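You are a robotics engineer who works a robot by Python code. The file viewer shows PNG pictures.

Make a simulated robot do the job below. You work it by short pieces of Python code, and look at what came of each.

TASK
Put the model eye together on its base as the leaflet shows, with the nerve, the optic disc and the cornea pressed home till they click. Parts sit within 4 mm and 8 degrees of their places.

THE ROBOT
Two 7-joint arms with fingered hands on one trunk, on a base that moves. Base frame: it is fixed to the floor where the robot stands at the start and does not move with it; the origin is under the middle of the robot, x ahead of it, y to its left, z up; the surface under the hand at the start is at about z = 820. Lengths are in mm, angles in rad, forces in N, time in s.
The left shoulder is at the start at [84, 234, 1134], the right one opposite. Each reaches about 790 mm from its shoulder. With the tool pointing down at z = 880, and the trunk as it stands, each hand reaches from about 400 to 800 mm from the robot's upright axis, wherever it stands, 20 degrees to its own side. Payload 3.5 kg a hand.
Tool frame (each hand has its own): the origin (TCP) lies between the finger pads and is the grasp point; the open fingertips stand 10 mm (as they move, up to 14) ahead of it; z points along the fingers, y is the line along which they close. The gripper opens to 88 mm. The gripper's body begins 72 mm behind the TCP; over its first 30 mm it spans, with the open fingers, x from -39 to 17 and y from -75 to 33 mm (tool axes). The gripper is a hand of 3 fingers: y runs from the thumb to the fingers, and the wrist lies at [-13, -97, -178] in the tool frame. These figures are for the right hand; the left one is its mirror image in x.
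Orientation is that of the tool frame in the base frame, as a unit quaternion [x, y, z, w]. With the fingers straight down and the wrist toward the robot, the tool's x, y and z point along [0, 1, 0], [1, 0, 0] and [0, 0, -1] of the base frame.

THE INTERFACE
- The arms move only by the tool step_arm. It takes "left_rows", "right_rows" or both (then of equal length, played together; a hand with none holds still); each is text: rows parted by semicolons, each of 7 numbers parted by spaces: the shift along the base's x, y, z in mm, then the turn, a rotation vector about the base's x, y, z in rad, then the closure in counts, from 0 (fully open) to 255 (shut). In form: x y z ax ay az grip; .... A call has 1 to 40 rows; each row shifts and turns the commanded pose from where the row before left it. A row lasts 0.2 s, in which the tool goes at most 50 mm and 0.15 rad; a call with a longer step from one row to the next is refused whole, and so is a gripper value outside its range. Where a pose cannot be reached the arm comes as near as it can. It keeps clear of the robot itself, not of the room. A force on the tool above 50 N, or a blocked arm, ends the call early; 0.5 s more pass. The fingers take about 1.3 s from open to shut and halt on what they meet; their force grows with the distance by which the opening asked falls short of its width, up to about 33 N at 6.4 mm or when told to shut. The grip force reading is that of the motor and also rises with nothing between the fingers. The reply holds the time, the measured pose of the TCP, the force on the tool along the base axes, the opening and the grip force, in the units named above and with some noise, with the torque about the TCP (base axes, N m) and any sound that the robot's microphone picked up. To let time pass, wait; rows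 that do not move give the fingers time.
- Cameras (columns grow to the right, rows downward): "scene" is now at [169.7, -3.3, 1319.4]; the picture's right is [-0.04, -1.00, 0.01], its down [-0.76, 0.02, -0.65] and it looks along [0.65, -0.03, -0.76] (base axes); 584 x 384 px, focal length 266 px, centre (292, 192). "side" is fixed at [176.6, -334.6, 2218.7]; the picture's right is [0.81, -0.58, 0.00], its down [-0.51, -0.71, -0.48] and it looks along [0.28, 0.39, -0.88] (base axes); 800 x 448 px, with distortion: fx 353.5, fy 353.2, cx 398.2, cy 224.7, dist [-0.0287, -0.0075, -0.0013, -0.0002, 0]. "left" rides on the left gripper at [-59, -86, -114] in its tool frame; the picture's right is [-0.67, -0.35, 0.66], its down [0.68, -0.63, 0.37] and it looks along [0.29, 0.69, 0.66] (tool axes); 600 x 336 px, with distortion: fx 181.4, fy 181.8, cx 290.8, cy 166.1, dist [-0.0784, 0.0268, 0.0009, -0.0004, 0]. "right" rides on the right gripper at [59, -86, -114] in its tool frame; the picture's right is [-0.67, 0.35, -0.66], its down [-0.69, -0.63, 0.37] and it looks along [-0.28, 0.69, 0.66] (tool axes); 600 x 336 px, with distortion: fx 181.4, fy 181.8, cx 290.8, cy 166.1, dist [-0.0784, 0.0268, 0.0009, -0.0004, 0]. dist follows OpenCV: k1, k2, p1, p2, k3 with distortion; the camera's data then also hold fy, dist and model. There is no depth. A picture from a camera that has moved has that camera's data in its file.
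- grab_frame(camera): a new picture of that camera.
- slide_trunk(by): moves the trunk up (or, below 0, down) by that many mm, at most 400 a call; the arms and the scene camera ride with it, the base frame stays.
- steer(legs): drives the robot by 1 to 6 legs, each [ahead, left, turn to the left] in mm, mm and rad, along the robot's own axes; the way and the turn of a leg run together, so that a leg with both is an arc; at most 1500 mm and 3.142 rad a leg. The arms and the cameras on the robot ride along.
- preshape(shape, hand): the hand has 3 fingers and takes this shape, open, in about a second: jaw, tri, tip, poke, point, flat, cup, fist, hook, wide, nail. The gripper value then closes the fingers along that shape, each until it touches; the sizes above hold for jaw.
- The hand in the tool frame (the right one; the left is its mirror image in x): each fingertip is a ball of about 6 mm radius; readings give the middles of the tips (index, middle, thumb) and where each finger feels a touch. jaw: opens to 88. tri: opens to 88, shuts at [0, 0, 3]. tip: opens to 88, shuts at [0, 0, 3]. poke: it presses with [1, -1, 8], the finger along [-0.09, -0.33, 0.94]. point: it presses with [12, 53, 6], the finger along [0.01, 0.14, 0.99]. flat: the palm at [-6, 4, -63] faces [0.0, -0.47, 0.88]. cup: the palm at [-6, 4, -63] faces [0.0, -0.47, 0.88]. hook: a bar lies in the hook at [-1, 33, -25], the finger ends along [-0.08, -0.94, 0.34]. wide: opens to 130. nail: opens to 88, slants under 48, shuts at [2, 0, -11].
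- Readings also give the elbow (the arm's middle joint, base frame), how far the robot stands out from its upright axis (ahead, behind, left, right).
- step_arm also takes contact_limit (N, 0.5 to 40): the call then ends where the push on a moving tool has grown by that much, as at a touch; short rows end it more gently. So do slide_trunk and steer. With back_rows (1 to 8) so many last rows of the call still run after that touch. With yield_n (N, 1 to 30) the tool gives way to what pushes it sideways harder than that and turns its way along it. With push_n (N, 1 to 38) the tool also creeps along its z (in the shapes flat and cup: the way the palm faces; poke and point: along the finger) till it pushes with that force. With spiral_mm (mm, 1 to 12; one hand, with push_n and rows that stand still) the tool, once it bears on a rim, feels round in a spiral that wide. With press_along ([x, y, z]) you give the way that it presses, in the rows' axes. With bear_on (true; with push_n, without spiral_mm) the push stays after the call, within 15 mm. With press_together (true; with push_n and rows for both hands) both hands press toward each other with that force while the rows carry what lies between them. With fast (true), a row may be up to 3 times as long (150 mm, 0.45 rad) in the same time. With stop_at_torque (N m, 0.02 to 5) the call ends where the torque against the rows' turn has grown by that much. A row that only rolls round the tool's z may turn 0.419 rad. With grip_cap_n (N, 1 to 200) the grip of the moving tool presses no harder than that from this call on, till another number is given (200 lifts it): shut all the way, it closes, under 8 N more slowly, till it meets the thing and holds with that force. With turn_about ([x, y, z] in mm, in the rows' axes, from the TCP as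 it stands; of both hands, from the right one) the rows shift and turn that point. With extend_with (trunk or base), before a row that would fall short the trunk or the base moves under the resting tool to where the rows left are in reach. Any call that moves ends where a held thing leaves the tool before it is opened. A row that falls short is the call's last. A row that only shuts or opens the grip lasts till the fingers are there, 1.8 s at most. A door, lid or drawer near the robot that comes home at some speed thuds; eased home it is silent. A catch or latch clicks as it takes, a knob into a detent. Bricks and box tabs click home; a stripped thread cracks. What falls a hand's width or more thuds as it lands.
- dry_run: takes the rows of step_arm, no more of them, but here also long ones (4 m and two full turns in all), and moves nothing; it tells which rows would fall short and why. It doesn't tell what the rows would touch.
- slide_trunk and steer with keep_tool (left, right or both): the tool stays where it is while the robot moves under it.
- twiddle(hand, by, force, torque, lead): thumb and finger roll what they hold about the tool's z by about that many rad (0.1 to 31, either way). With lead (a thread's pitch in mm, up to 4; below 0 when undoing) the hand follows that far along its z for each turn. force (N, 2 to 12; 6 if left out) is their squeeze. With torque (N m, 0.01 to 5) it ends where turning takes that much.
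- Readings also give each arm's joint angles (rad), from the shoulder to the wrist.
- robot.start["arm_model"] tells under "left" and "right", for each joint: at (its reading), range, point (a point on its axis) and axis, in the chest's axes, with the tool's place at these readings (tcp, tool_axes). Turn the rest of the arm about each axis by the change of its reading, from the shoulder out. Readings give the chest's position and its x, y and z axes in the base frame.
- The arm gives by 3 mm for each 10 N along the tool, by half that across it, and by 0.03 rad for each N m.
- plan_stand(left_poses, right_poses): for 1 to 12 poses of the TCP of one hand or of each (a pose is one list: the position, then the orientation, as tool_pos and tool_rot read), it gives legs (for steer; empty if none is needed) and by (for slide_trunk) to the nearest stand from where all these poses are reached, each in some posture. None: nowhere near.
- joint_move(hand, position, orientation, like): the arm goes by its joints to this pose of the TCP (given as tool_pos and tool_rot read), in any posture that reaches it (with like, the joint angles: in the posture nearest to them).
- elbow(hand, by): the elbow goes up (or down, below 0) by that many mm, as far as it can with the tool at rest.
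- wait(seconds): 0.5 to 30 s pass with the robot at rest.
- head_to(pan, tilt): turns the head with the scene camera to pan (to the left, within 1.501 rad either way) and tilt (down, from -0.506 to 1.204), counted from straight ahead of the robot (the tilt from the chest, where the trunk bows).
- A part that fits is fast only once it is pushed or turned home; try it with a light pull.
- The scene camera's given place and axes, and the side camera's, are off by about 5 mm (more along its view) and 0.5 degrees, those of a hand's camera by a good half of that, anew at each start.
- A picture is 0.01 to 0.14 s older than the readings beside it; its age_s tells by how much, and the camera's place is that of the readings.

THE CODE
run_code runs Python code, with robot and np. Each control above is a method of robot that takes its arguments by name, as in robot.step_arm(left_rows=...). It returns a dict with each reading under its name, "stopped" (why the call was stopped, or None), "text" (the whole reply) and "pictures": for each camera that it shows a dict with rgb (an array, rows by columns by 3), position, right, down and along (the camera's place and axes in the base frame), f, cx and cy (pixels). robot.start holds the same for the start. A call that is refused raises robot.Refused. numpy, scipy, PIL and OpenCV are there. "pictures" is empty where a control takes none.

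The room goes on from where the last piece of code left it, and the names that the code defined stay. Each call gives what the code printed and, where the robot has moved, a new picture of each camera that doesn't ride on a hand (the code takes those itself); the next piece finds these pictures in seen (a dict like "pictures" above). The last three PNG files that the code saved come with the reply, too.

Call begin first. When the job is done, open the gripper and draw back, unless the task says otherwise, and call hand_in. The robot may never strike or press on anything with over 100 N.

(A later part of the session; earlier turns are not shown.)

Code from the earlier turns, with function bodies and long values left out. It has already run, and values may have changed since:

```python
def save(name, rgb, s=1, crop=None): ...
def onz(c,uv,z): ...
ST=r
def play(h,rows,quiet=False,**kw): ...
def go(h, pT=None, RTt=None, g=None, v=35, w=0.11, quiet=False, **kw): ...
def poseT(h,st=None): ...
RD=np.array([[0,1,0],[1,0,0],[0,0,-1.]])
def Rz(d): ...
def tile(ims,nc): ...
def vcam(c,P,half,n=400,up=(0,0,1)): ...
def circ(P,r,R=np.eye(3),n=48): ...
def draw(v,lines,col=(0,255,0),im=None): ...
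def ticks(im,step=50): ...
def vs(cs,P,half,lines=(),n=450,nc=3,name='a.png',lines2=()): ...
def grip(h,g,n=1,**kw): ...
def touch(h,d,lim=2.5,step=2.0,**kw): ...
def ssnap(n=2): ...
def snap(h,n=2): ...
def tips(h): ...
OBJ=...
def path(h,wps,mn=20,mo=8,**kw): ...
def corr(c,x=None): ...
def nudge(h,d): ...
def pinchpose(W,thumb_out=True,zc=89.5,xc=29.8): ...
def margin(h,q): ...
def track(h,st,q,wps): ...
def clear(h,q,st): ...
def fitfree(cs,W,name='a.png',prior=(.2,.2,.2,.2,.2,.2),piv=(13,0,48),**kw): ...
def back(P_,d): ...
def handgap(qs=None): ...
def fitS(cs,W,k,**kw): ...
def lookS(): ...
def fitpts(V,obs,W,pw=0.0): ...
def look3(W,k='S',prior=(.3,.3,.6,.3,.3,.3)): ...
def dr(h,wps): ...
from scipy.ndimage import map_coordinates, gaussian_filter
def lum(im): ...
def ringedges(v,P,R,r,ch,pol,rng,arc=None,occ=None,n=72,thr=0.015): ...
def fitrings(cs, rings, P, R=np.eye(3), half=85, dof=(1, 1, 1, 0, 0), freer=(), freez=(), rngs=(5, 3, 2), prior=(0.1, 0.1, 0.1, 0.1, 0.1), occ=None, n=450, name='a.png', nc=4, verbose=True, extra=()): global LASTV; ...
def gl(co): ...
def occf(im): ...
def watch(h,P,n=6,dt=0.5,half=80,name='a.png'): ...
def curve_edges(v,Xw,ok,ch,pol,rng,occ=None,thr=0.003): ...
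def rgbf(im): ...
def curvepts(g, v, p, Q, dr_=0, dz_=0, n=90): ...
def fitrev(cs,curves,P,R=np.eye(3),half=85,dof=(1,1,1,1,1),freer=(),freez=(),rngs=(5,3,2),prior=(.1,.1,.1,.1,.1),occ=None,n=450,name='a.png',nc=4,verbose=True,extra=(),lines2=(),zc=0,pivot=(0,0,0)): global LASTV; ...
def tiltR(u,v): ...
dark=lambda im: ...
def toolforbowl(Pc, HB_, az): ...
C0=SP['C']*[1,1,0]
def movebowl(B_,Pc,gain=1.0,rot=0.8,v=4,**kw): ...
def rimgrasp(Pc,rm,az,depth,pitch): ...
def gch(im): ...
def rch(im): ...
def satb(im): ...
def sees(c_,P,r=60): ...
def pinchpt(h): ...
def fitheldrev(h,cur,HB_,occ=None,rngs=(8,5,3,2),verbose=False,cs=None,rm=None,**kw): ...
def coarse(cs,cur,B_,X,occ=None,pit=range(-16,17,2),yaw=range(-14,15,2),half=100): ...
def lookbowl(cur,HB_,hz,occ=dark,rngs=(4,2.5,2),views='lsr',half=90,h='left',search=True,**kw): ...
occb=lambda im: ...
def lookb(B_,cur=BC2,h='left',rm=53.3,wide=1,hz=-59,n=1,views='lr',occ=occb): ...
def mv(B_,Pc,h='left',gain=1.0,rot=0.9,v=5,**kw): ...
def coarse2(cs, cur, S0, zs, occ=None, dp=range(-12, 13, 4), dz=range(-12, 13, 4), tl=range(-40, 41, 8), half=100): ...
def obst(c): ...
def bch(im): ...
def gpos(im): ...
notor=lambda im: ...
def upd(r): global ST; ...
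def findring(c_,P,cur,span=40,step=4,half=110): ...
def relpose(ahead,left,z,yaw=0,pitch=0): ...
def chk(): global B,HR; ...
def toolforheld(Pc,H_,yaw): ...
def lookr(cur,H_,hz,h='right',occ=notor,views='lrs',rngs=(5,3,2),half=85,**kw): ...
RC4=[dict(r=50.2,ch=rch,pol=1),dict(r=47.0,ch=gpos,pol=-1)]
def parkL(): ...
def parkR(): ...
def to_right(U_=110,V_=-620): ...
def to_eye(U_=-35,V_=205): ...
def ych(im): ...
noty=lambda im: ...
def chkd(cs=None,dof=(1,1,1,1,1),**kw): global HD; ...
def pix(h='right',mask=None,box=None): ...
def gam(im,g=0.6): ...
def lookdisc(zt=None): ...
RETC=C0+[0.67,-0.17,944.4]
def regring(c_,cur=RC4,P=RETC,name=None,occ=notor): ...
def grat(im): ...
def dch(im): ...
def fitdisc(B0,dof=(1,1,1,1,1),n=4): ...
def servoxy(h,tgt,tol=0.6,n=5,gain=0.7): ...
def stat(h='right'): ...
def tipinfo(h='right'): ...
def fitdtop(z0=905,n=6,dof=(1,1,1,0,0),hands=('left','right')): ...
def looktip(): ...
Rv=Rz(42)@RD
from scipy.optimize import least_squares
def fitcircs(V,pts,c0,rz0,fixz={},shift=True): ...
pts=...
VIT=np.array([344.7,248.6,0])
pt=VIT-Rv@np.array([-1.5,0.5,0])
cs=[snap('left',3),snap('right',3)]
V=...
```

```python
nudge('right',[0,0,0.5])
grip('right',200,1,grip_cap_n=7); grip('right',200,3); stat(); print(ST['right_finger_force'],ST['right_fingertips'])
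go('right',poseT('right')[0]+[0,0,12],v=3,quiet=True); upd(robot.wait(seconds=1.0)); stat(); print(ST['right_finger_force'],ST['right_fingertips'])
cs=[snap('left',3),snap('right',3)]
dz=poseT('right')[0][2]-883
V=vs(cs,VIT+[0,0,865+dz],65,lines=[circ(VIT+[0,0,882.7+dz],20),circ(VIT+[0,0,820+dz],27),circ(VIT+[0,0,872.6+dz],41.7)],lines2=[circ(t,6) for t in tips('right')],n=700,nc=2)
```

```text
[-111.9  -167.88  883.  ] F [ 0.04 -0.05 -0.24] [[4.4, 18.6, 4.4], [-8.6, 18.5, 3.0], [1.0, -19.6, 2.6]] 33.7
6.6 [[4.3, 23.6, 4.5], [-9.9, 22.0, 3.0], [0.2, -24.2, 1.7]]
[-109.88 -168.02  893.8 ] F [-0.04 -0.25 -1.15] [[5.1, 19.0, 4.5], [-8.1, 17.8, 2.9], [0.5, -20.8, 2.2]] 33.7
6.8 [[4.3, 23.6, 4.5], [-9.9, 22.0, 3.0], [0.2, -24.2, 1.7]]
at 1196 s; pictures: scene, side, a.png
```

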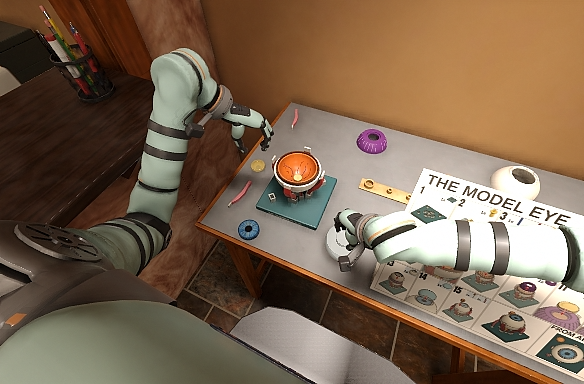

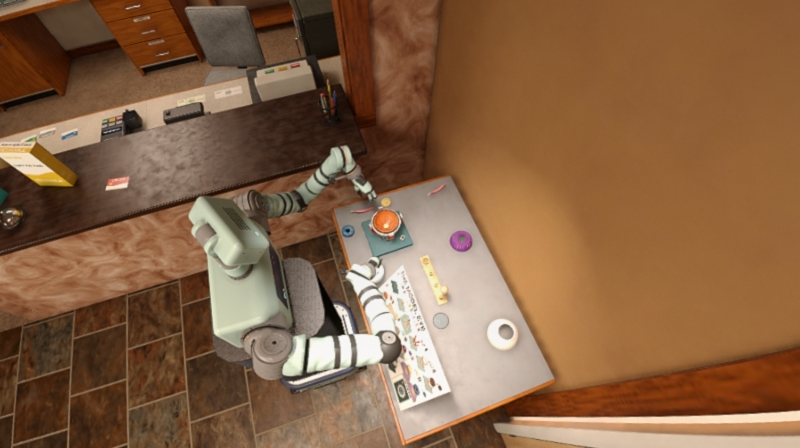

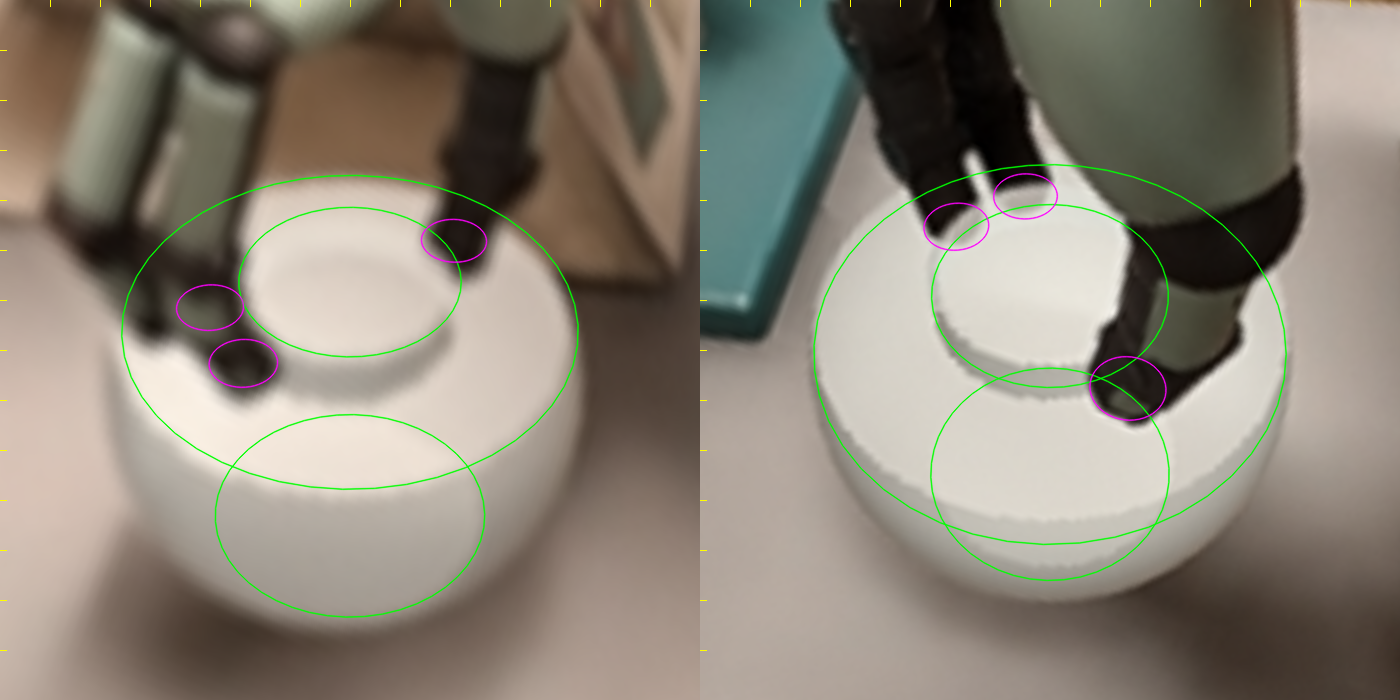

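```python
r0=snap('right',2)
path('left',[(np.array([440,551,1031.]),Rz(-25)@RD)],v=25)
upd(robot.wait(seconds=1.5)); stat()
r1=snap('right',2)
Tt=poseT('right')
V=vs([r0,r1],Tt[0]+[0,0,-15],65,n=600,nc=2)
d=np.abs(V[0]['rgb'].astype(int)-V[1]['rgb'].astype(int)).astype(np.uint8)
save('b.png',np.clip(d*4,0,255).astype(np.uint8))
```

```text
left T [ 439.64  550.21 1029.8 ] F [ 0.32  1.03 -1.  ] open 27.8 gf 0.1 elb [ 149.  568. 1013.]  ['right_touch: [[5.0, 19.6, 3.4], [-7.9, 18.0, 3.0], [0.6, -20.8, 2.2]]']
[-109.88 -168.02  893.8 ] F [ 0.23 -0.06 -1.02] [[5.8, 17.8, 3.6], [-8.7, 17.3, 2.7], [0.9, -19.7, 1.8]] 33.7
at 1198 s; pictures: scene, side, a.png, b.png
```

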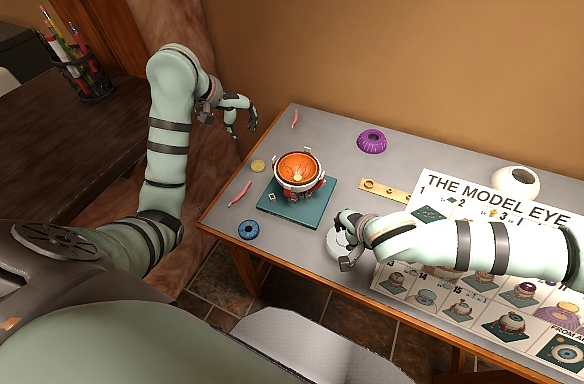

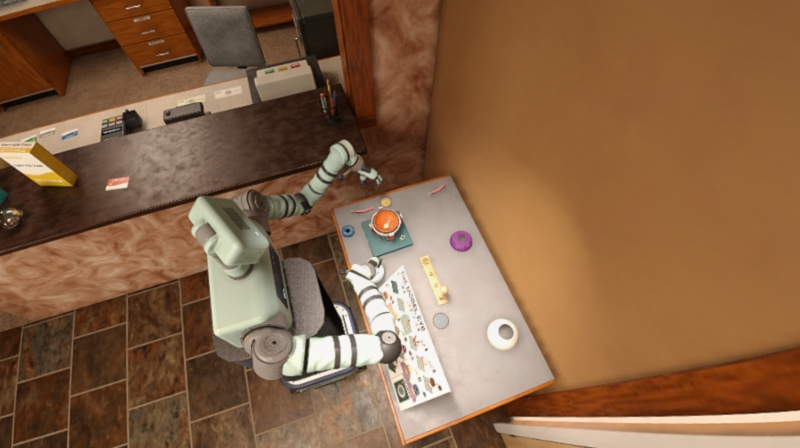

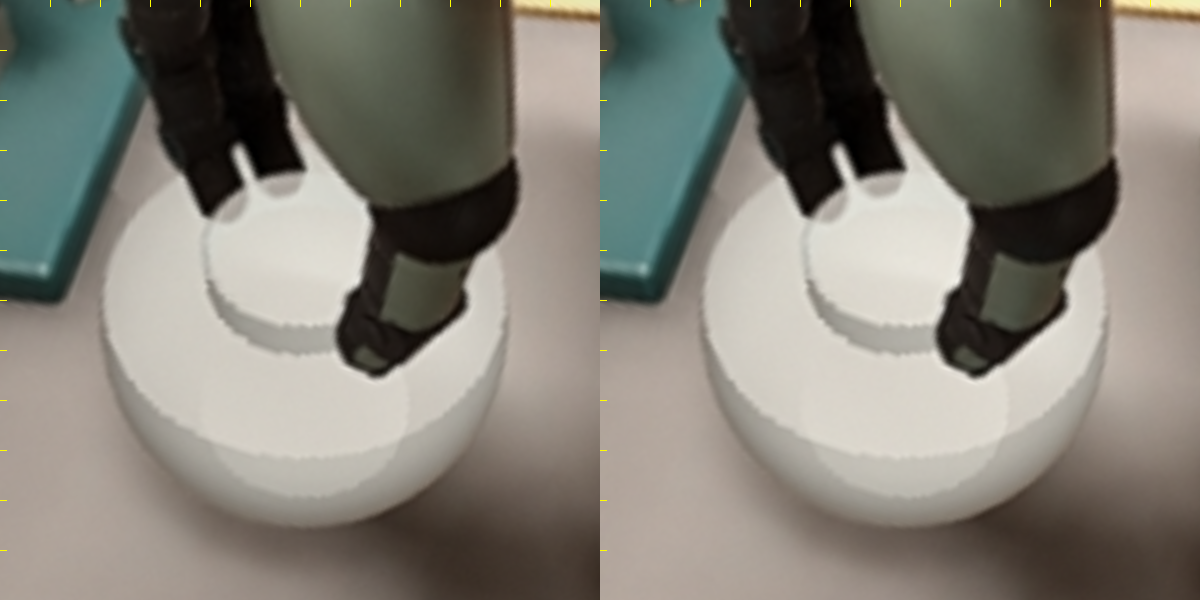

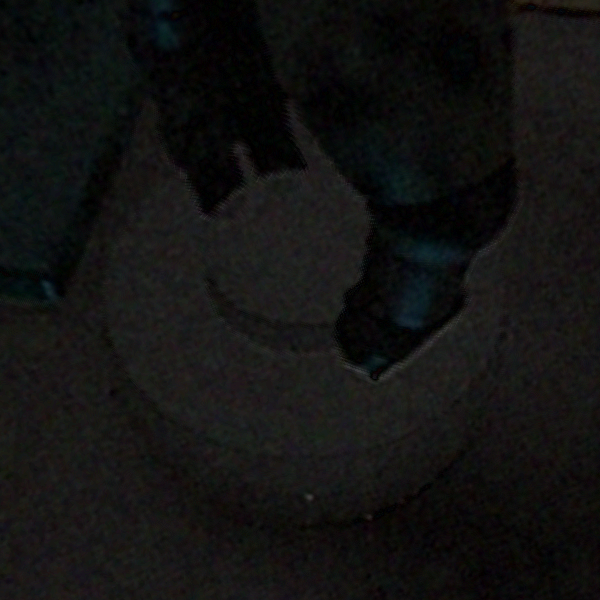

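```python
p,R=poseT('right')
go('right',[p[0],p[1],1040],v=18,quiet=True); stat()
go('right',C0+[-1,0.5,1040],Rz(44)@RD,v=18,quiet=True); stat()
go('right',C0+[-1,0.5,1022],v=8,quiet=True,contact_limit=3); stat()
upd(robot.wait(seconds=0.5))
cs=[snap('left',3),snap('right',3),ssnap(3)]
Tt=poseT('right')
V=vs(cs,Tt[0]+[0,0,-35],85,n=650,nc=3)
```

```text
[-110.25 -167.08 1039.3 ] F [-0.1  -0.03 -0.8 ] [[4.1, 19.1, 4.0], [-8.1, 18.1, 1.7], [1.3, -19.7, 2.3]] 33.7
[  -0.92   -0.23 1040.7 ] F [-0.31 -0.72 -1.7 ] [[4.3, 18.9, 3.2], [-7.4, 17.5, 4.2], [0.2, -19.8, 2.8]] 32.2
[  -1.86    0.85 1022.7 ] F [-0.51 -0.05 -0.7 ] [[4.8, 18.7, 3.4], [-7.3, 17.5, 4.0], [1.9, -20.5, 2.8]] 32.2
at 1206 s; pictures: scene, side, a.png
```

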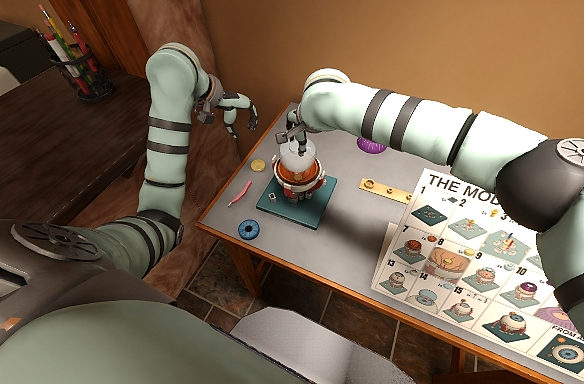

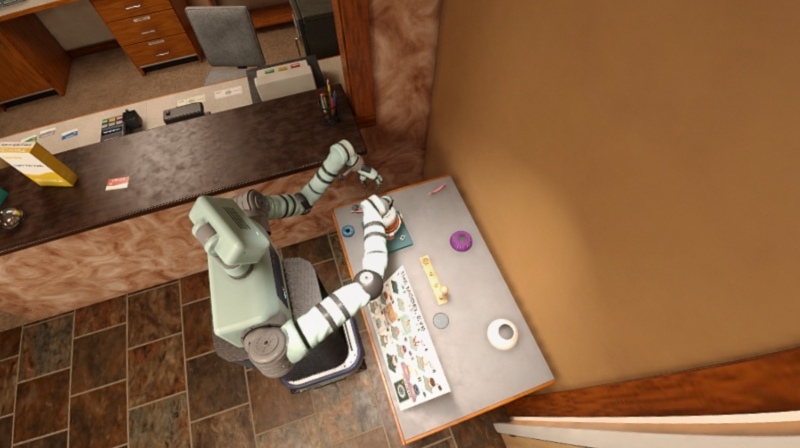

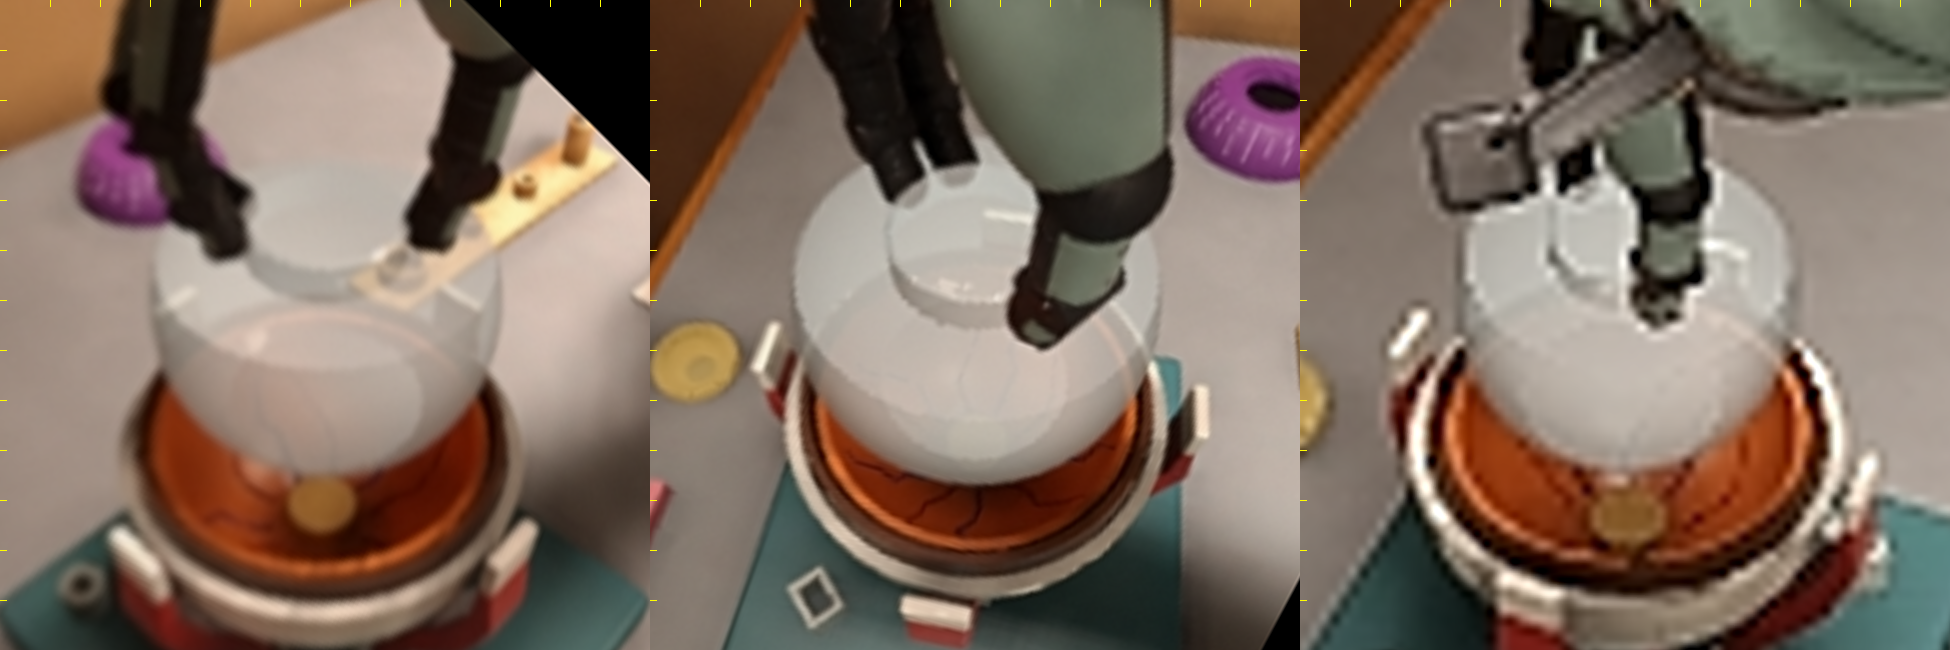

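```python
def enh(im,lo=None,hi=None):
    a=gaussian_filter(np.asarray(im,np.float32),(1.5,1.5,0)); lo=np.percentile(a[200:450,250:450],2) if lo is None else lo; hi=np.percentile(a[200:450,250:450],99) if hi is None else hi
    return np.clip((a-lo)/(hi-lo)*255,0,255).astype(np.uint8)
def vitlines(P,R=np.eye(3)):
    return [P+circ(np.array([0,0,z]),r_)@R.T for r_,z in ((20,0),(20,-9.7),(41.7,-10.1),(27,-62.6))]
Pv=Tt[0]+Tt[1]@np.array([-1.5,-1,0.3])
V=[vcam(corr(c_),Tt[0]+[0,0,-25],55,700) for c_ in cs[:2]]
save('a.png',tile([ticks(enh(v['rgb'],120,220)) for v in V]+[ticks(draw(v,vitlines(Pv),im=enh(v['rgb'],120,220))) for v in V],2))
```

```text
at 1206 s; pictures: a.png
```

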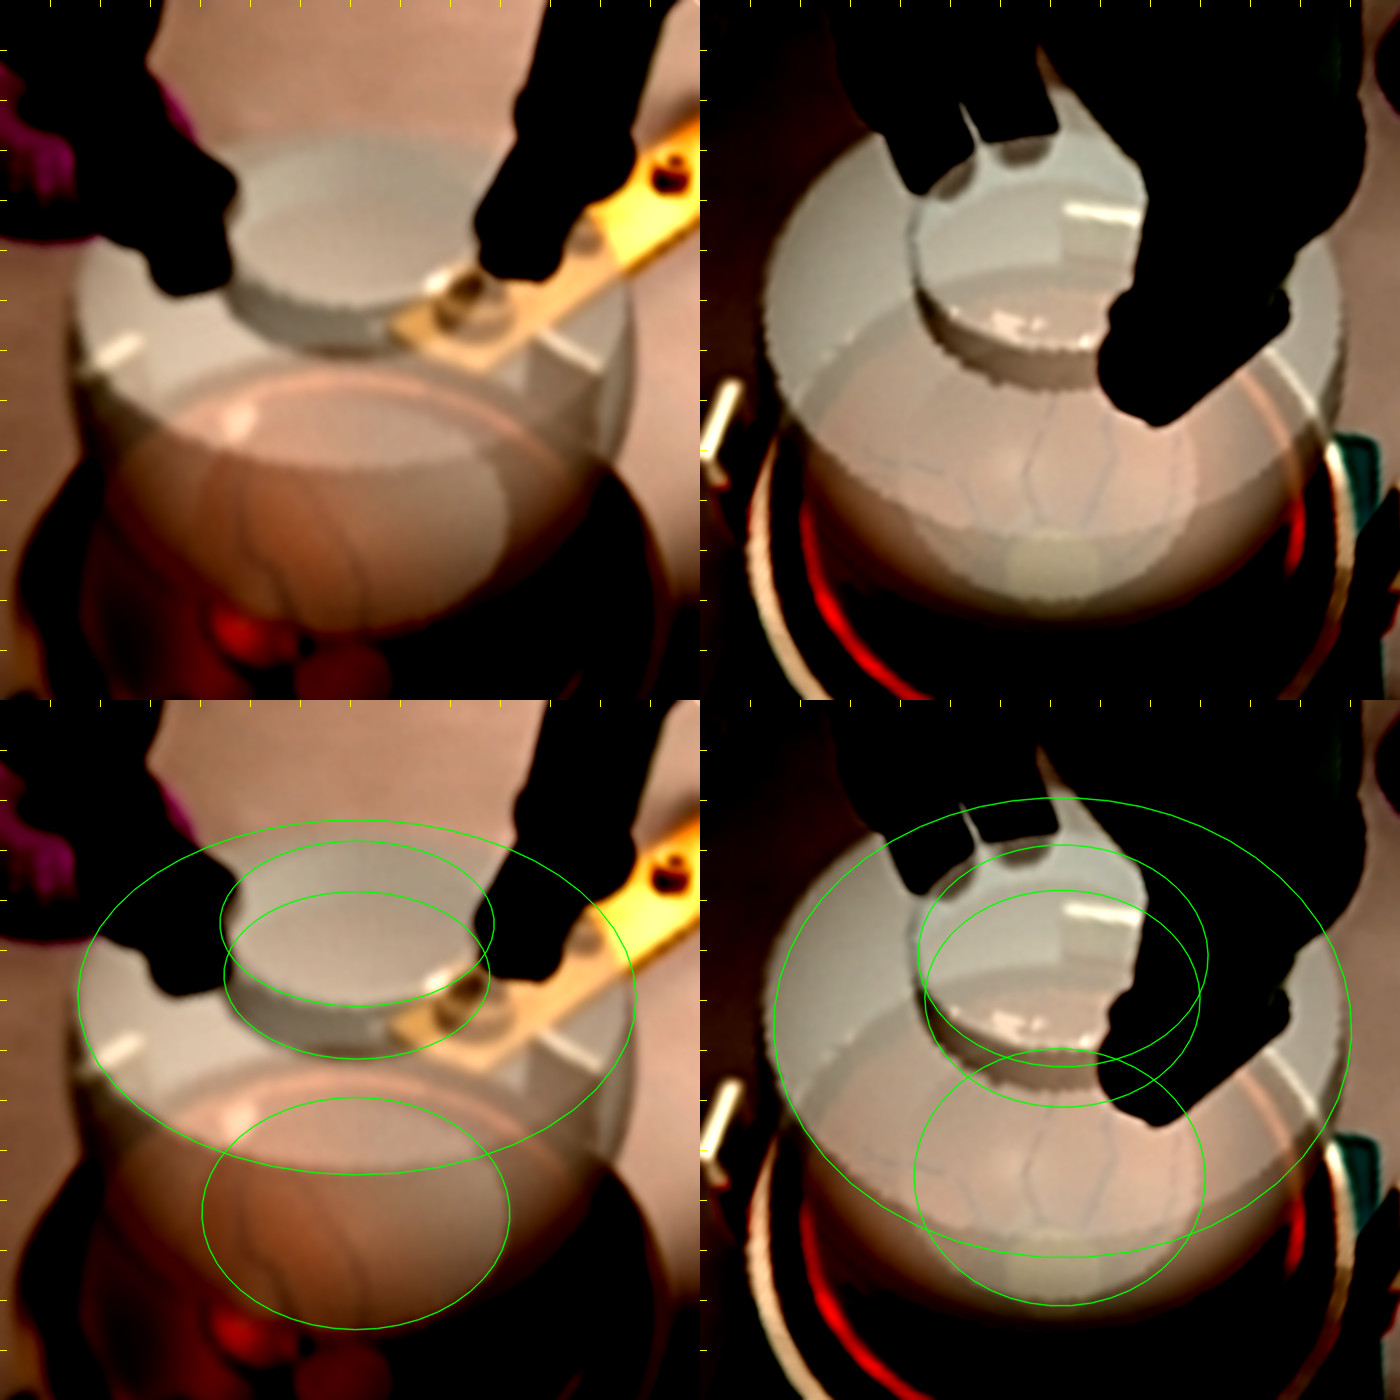

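```python
go('right',C0+[0.5,0.5,990],v=6,quiet=True,contact_limit=2.5); stat()
cs=[snap('left',2),snap('right',2)]
Tt=poseT('right'); Pv=Tt[0]+Tt[1]@np.array([-1.5,-1,0.3])
V=vs(cs,C0+[0,0,950],75,n=650,nc=2,lines=[circ(RETC,50.2)],lines2=vitlines(Pv)[2:3])
```

```text
[  0.59   0.32 989.2 ] F [ 0.6   0.07 -1.1 ] [[4.4, 18.2, 4.9], [-7.1, 17.2, 3.5], [0.6, -20.1, 2.7]] 32.8
at 1208 s; pictures: scene, side, a.png
```

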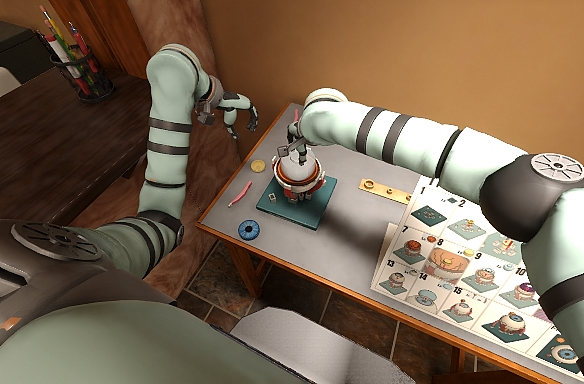

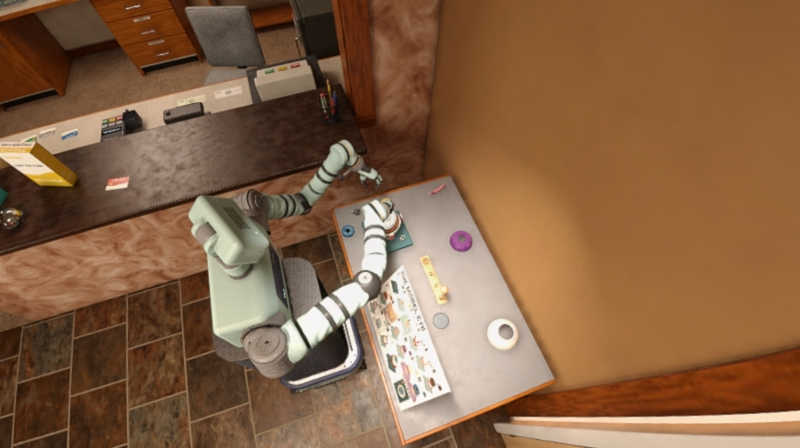

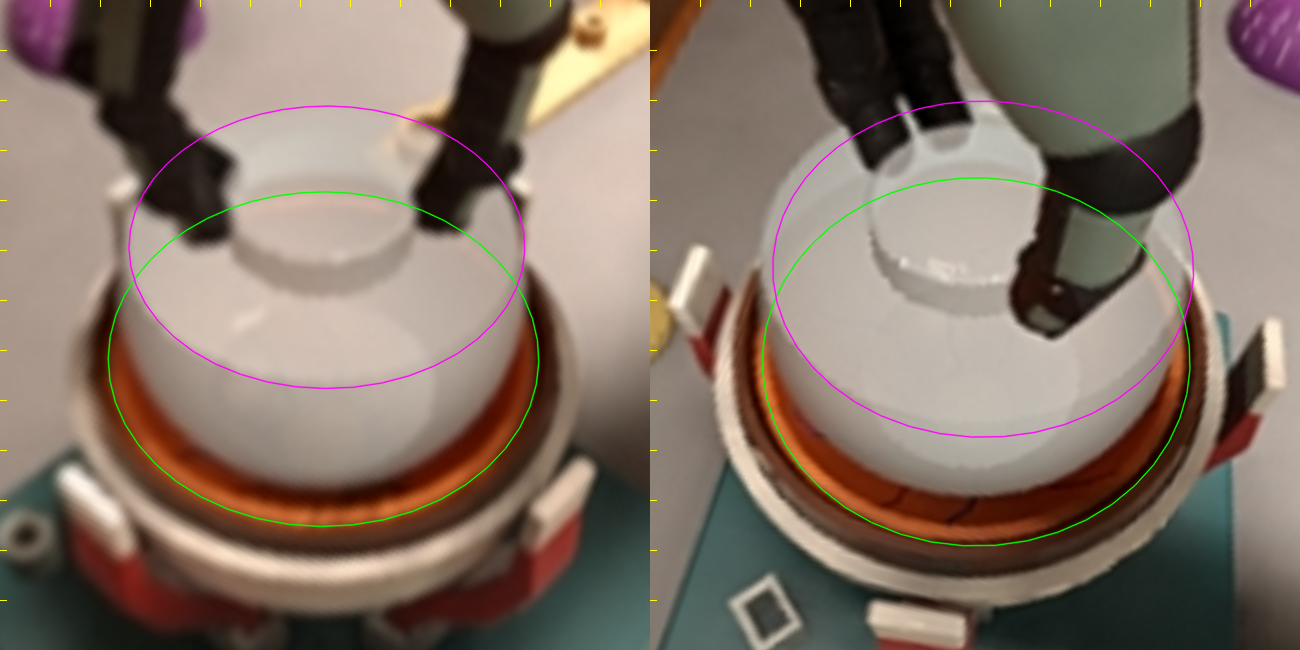

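```python
r=touch('right',[0.5,0,-28],lim=2.5,step=1.5); stat()
upd(robot.wait(seconds=0.5)); stat()
cs=[snap('left',3),snap('right',3)]
Tt=poseT('right'); Pv=Tt[0]+Tt[1]@np.array([-1.5,-1,0.3])
V=vs(cs,C0+[0,0,950],75,n=650,nc=2,lines=[circ(RETC,50.2)],lines2=vitlines(Pv)[2:3])
```

```text
right T [456.71 417.12 966.5 ] F [ 0.12 -0.07 -0.3 ] open 32.3 gf 7.1 elb [ 283.   80. 1212.] STOP stopped in row 18 (right hand): the force on the tool changed by as much as was asked; the commanded pose now lies on the row's line, as far along as  ['right_touch: [[5.5, 19.6, 3.8], [-8.0, 17.6, 3.7], [-0.4, -20.2, 2.9]]']
[  1.04  -0.48 966.5 ] F [ 0.12 -0.07 -0.3 ] [[5.5, 19.6, 3.8], [-8.0, 17.6, 3.7], [-0.4, -20.2, 2.9]] 32.3
[  0.94  -0.51 966.5 ] F [-0.22 -0.46 -0.18] [[4.1, 19.0, 3.8], [-7.7, 17.6, 2.9], [0.6, -20.0, 3.5]] 32.5
at 1213 s; pictures: scene, side, a.png
```

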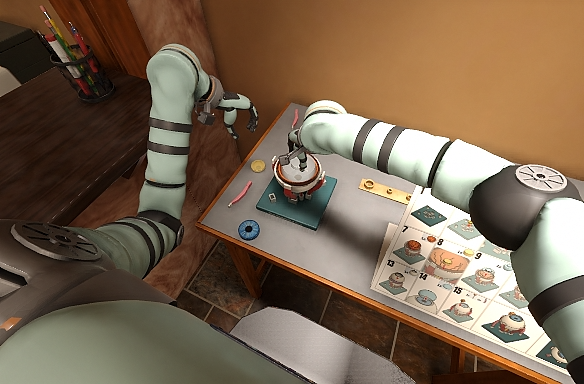

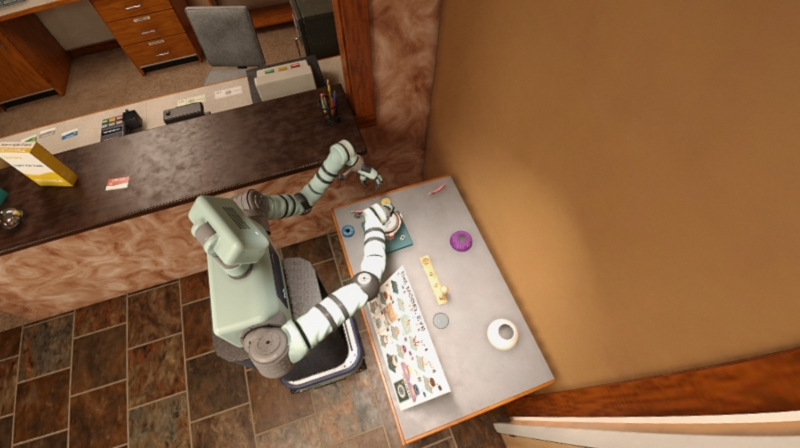

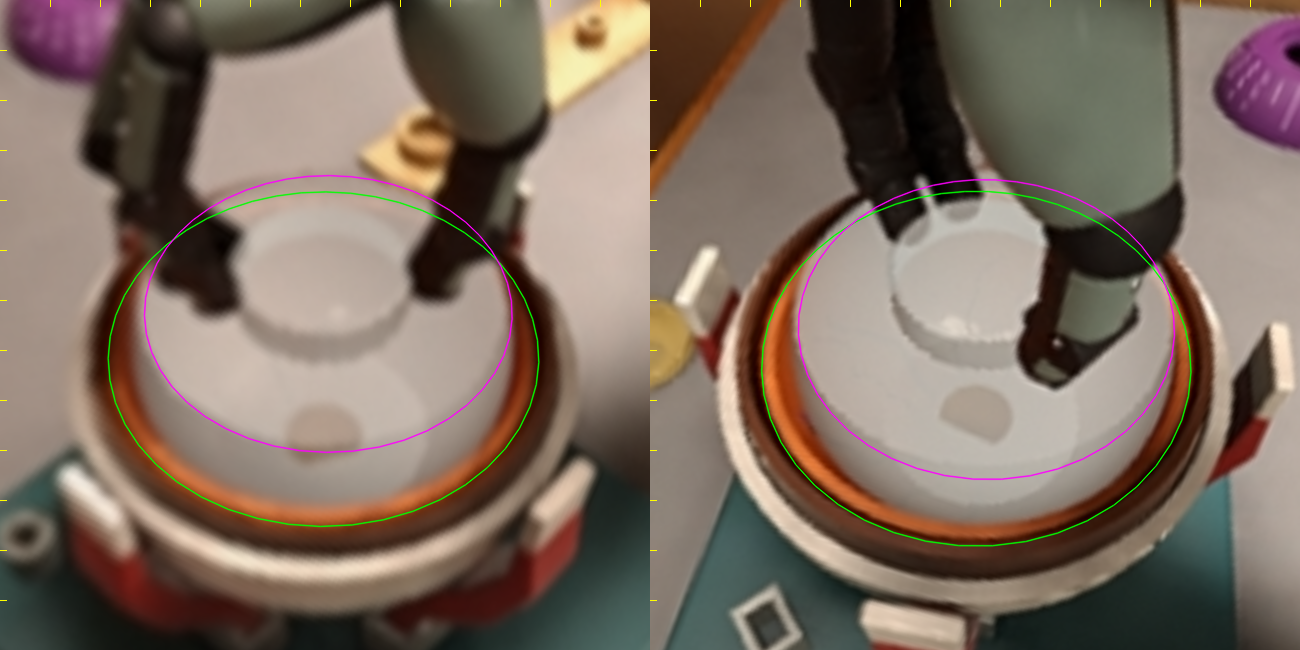

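```python
play('right',[[0]*6+[170],[0]*6+[150],[0]*6+[125],[0]*6+[105],[0]*6+[105]],quiet=True); stat()
go('right',C0+[0,0,985],v=5,quiet=True); go('right',C0+[0,0,1020],g=20,v=15,quiet=True); stat()
upd(robot.wait(seconds=0.5))
cs=[regring(snap('left',4),occ=None),regring(snap('right',4),occ=None)]
V=[vcam(corr(c_),C0+[0,0,950],60,700) for c_ in cs]
Pv=RETC*[1,1,0]+[0,0,966.3]
save('a.png',tile([ticks(enh(v['rgb'],100,225)) for v in V]+[ticks(draw(v,vitlines(Pv),im=enh(v['rgb'],100,225))) for v in V],2))
```

```text
[  1.04  -0.48 966.6 ] F [-0.09 -0.09  0.15] None 52.6
[  -0.82    2.62 1019.2 ] F [-0.18  0.26  1.  ] None 79.1
left ring seen at [0.43 0.18]
right ring seen at [1.11 1.65]
at 1218 s; pictures: scene, side, a.png
```

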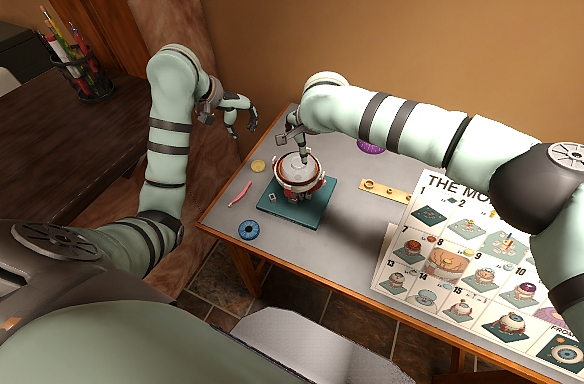

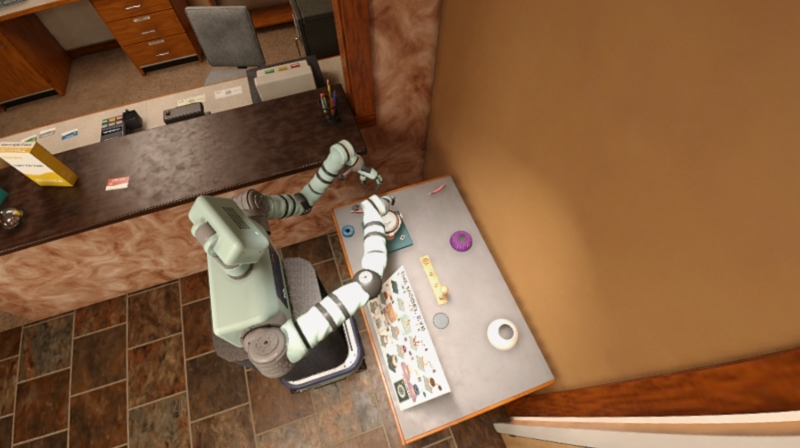

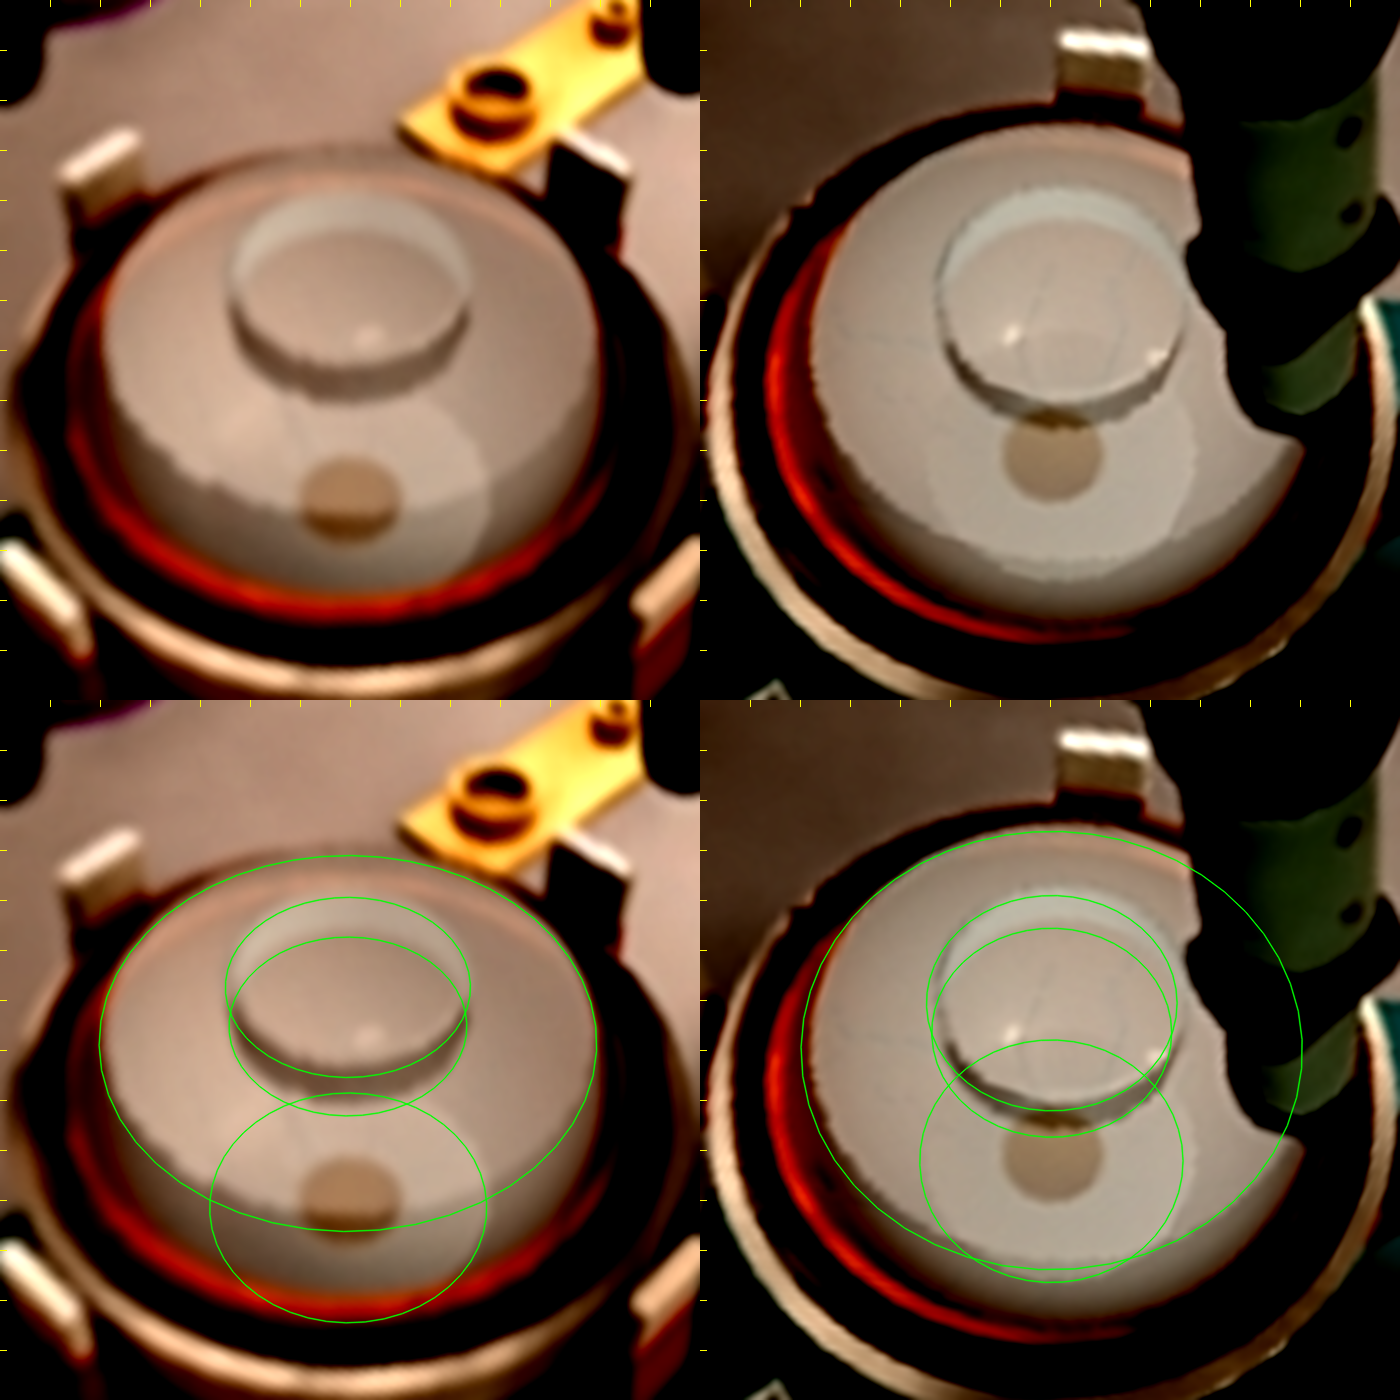

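```python
pts={'ktop':[[(228,278),(473,280),(350,190),(350,364)],[(235,295),(362,185),(362,402)]],
'rim':[[(103,340),(601,345),(350,517),(350,143)],[(111,345),(362,124),(360,562)]]}
x=fitcircs(V,pts,C0[:2],{'ktop':(20,966),'rim':(42,956)}); print(x[:2]-C0[:2])
pts={'patch':[[(300,500),(402,500),(351,455),(351,544)],[(303,455),(403,455),(353,502)]]}
x=fitcircs(V,pts,C0[:2],{'patch':(11,904)}); print(x[:2]-C0[:2])
pts={'foot':[[(491,505)],[(227,455),(496,460),(360,580)]]}
x=fitcircs(V,pts,C0[:2],{'foot':(27,904)},fixz={'foot':904.5}); print(x[:2]-C0[:2])
print(RC4)
```

```text
centre [457.23 415.96] {'ktop': array([ 19.9, 967.2]), 'rim': array([ 41.7, 957.6])} rms 0.36
[ 1.56 -1.64]
centre [455.96 416.93] {'patch': array([ 10.2, 904.3])} rms 0.19
[ 0.29 -0.67]
centre [457.49 415.46] {'foot': array([ 27.5, 904.5])} rms 0.06
[ 1.82 -2.15]
[{'r': 50.2, 'ch': <function rch at 0x7f95e13351c0>, 'pol': 1}, {'r': 47.0, 'ch': <function gpos at 0x7f95e1294ae0>, 'pol': -1}]
at 1218 s; pictures: none, as the robot has not moved
```

```python
go('right',C0+[1,-0.5,985],g=110,v=10,quiet=True); go('right',C0+[1,-0.5,968],v=4,quiet=True,contact_limit=2); stat()
grip('right',200,1,grip_cap_n=6); grip('right',200,2); stat()
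def fitvit(show_=True):
    cs=[regring(snap('left',3),occ=None),regring(snap('right',3),occ=None)]
    cur=[dict(r=45.0,z=-26,sph=True,ch=rch,pol=-1,arc=(-0.3,1))]
    V=[vcam(corr(c_),C0+[0,0,950],60,700) for c_ in cs]
    Pv=C0+[0.5,-0.4,967.2]
    save('a.png',tile([ticks(draw(v,vitlines(Pv)[:3],im=enh(v['rgb'],60,225))) for v in V],2)); return V
V=fitvit()
```

```text
[ -0.05  -2.47 969.5 ] F [ 0.41  0.02 -0.2 ] None 49.9
[  0.08  -2.54 969.6 ] F [ 0.23  0.14 -0.09] [[5.4, 18.6, 4.6], [-7.7, 18.1, 4.3], [1.0, -20.3, 3.0]] 32.0
left ring seen at [ 0.18 -0.22]
right ring seen at [1.92 0.52]
at 1222 s; pictures: scene, side, a.png
```

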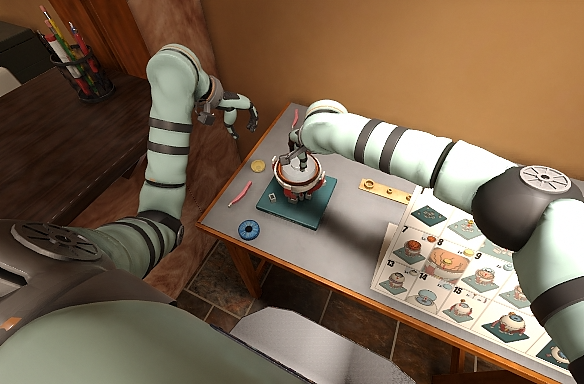

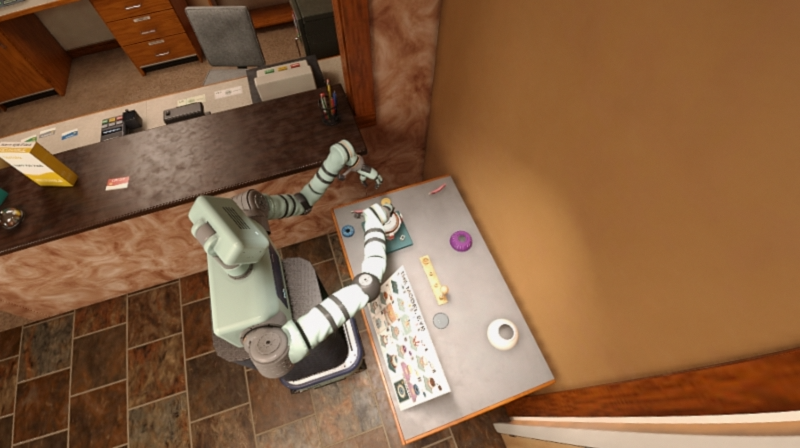

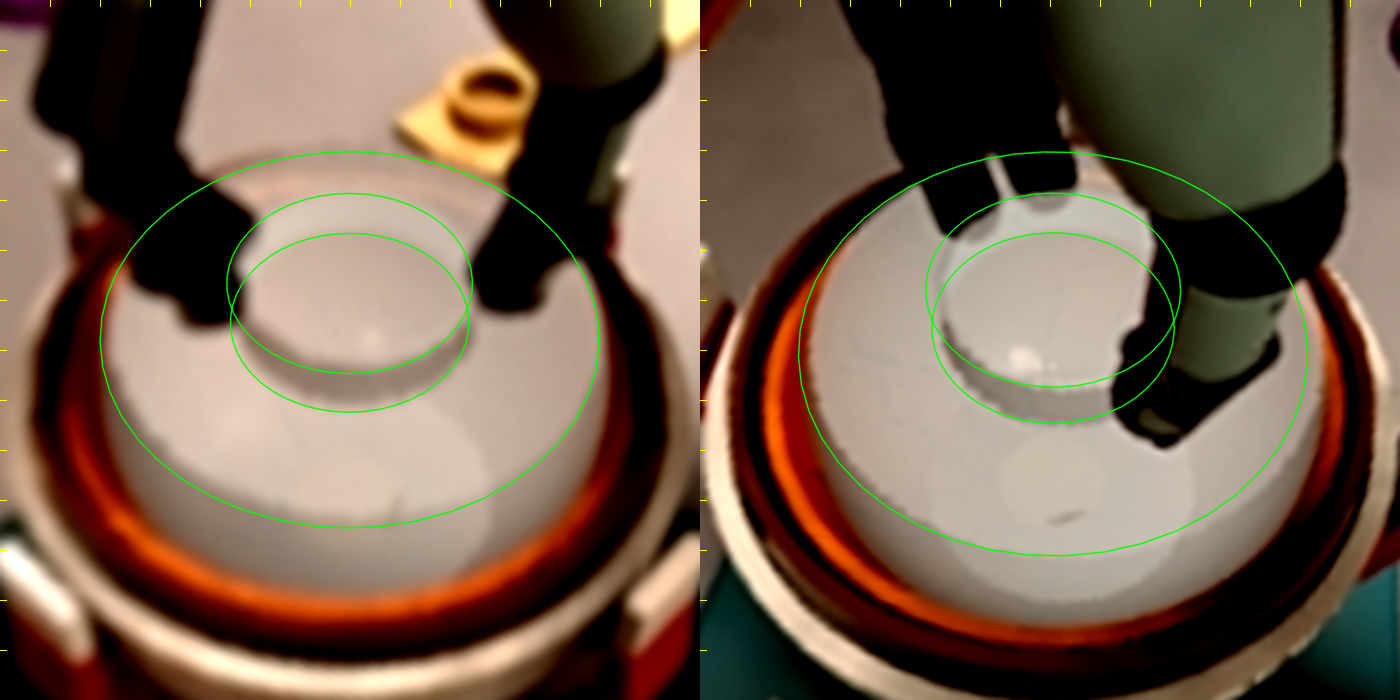

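```python
nudge('right',[0,0,1.2]); nudge('right',[-0.2,2.2,0]); stat(); V=fitvit()
```

```text
[ -0.32  -0.47 970.6 ] F [-0.21 -0.18 -0.11] [[4.7, 19.1, 3.8], [-8.0, 17.2, 4.3], [0.3, -20.0, 2.5]] 32.8
left ring seen at [ 0.29 -0.01]
right ring seen at [1.5  0.53]
at 1224 s; pictures: scene, side, a.png
```

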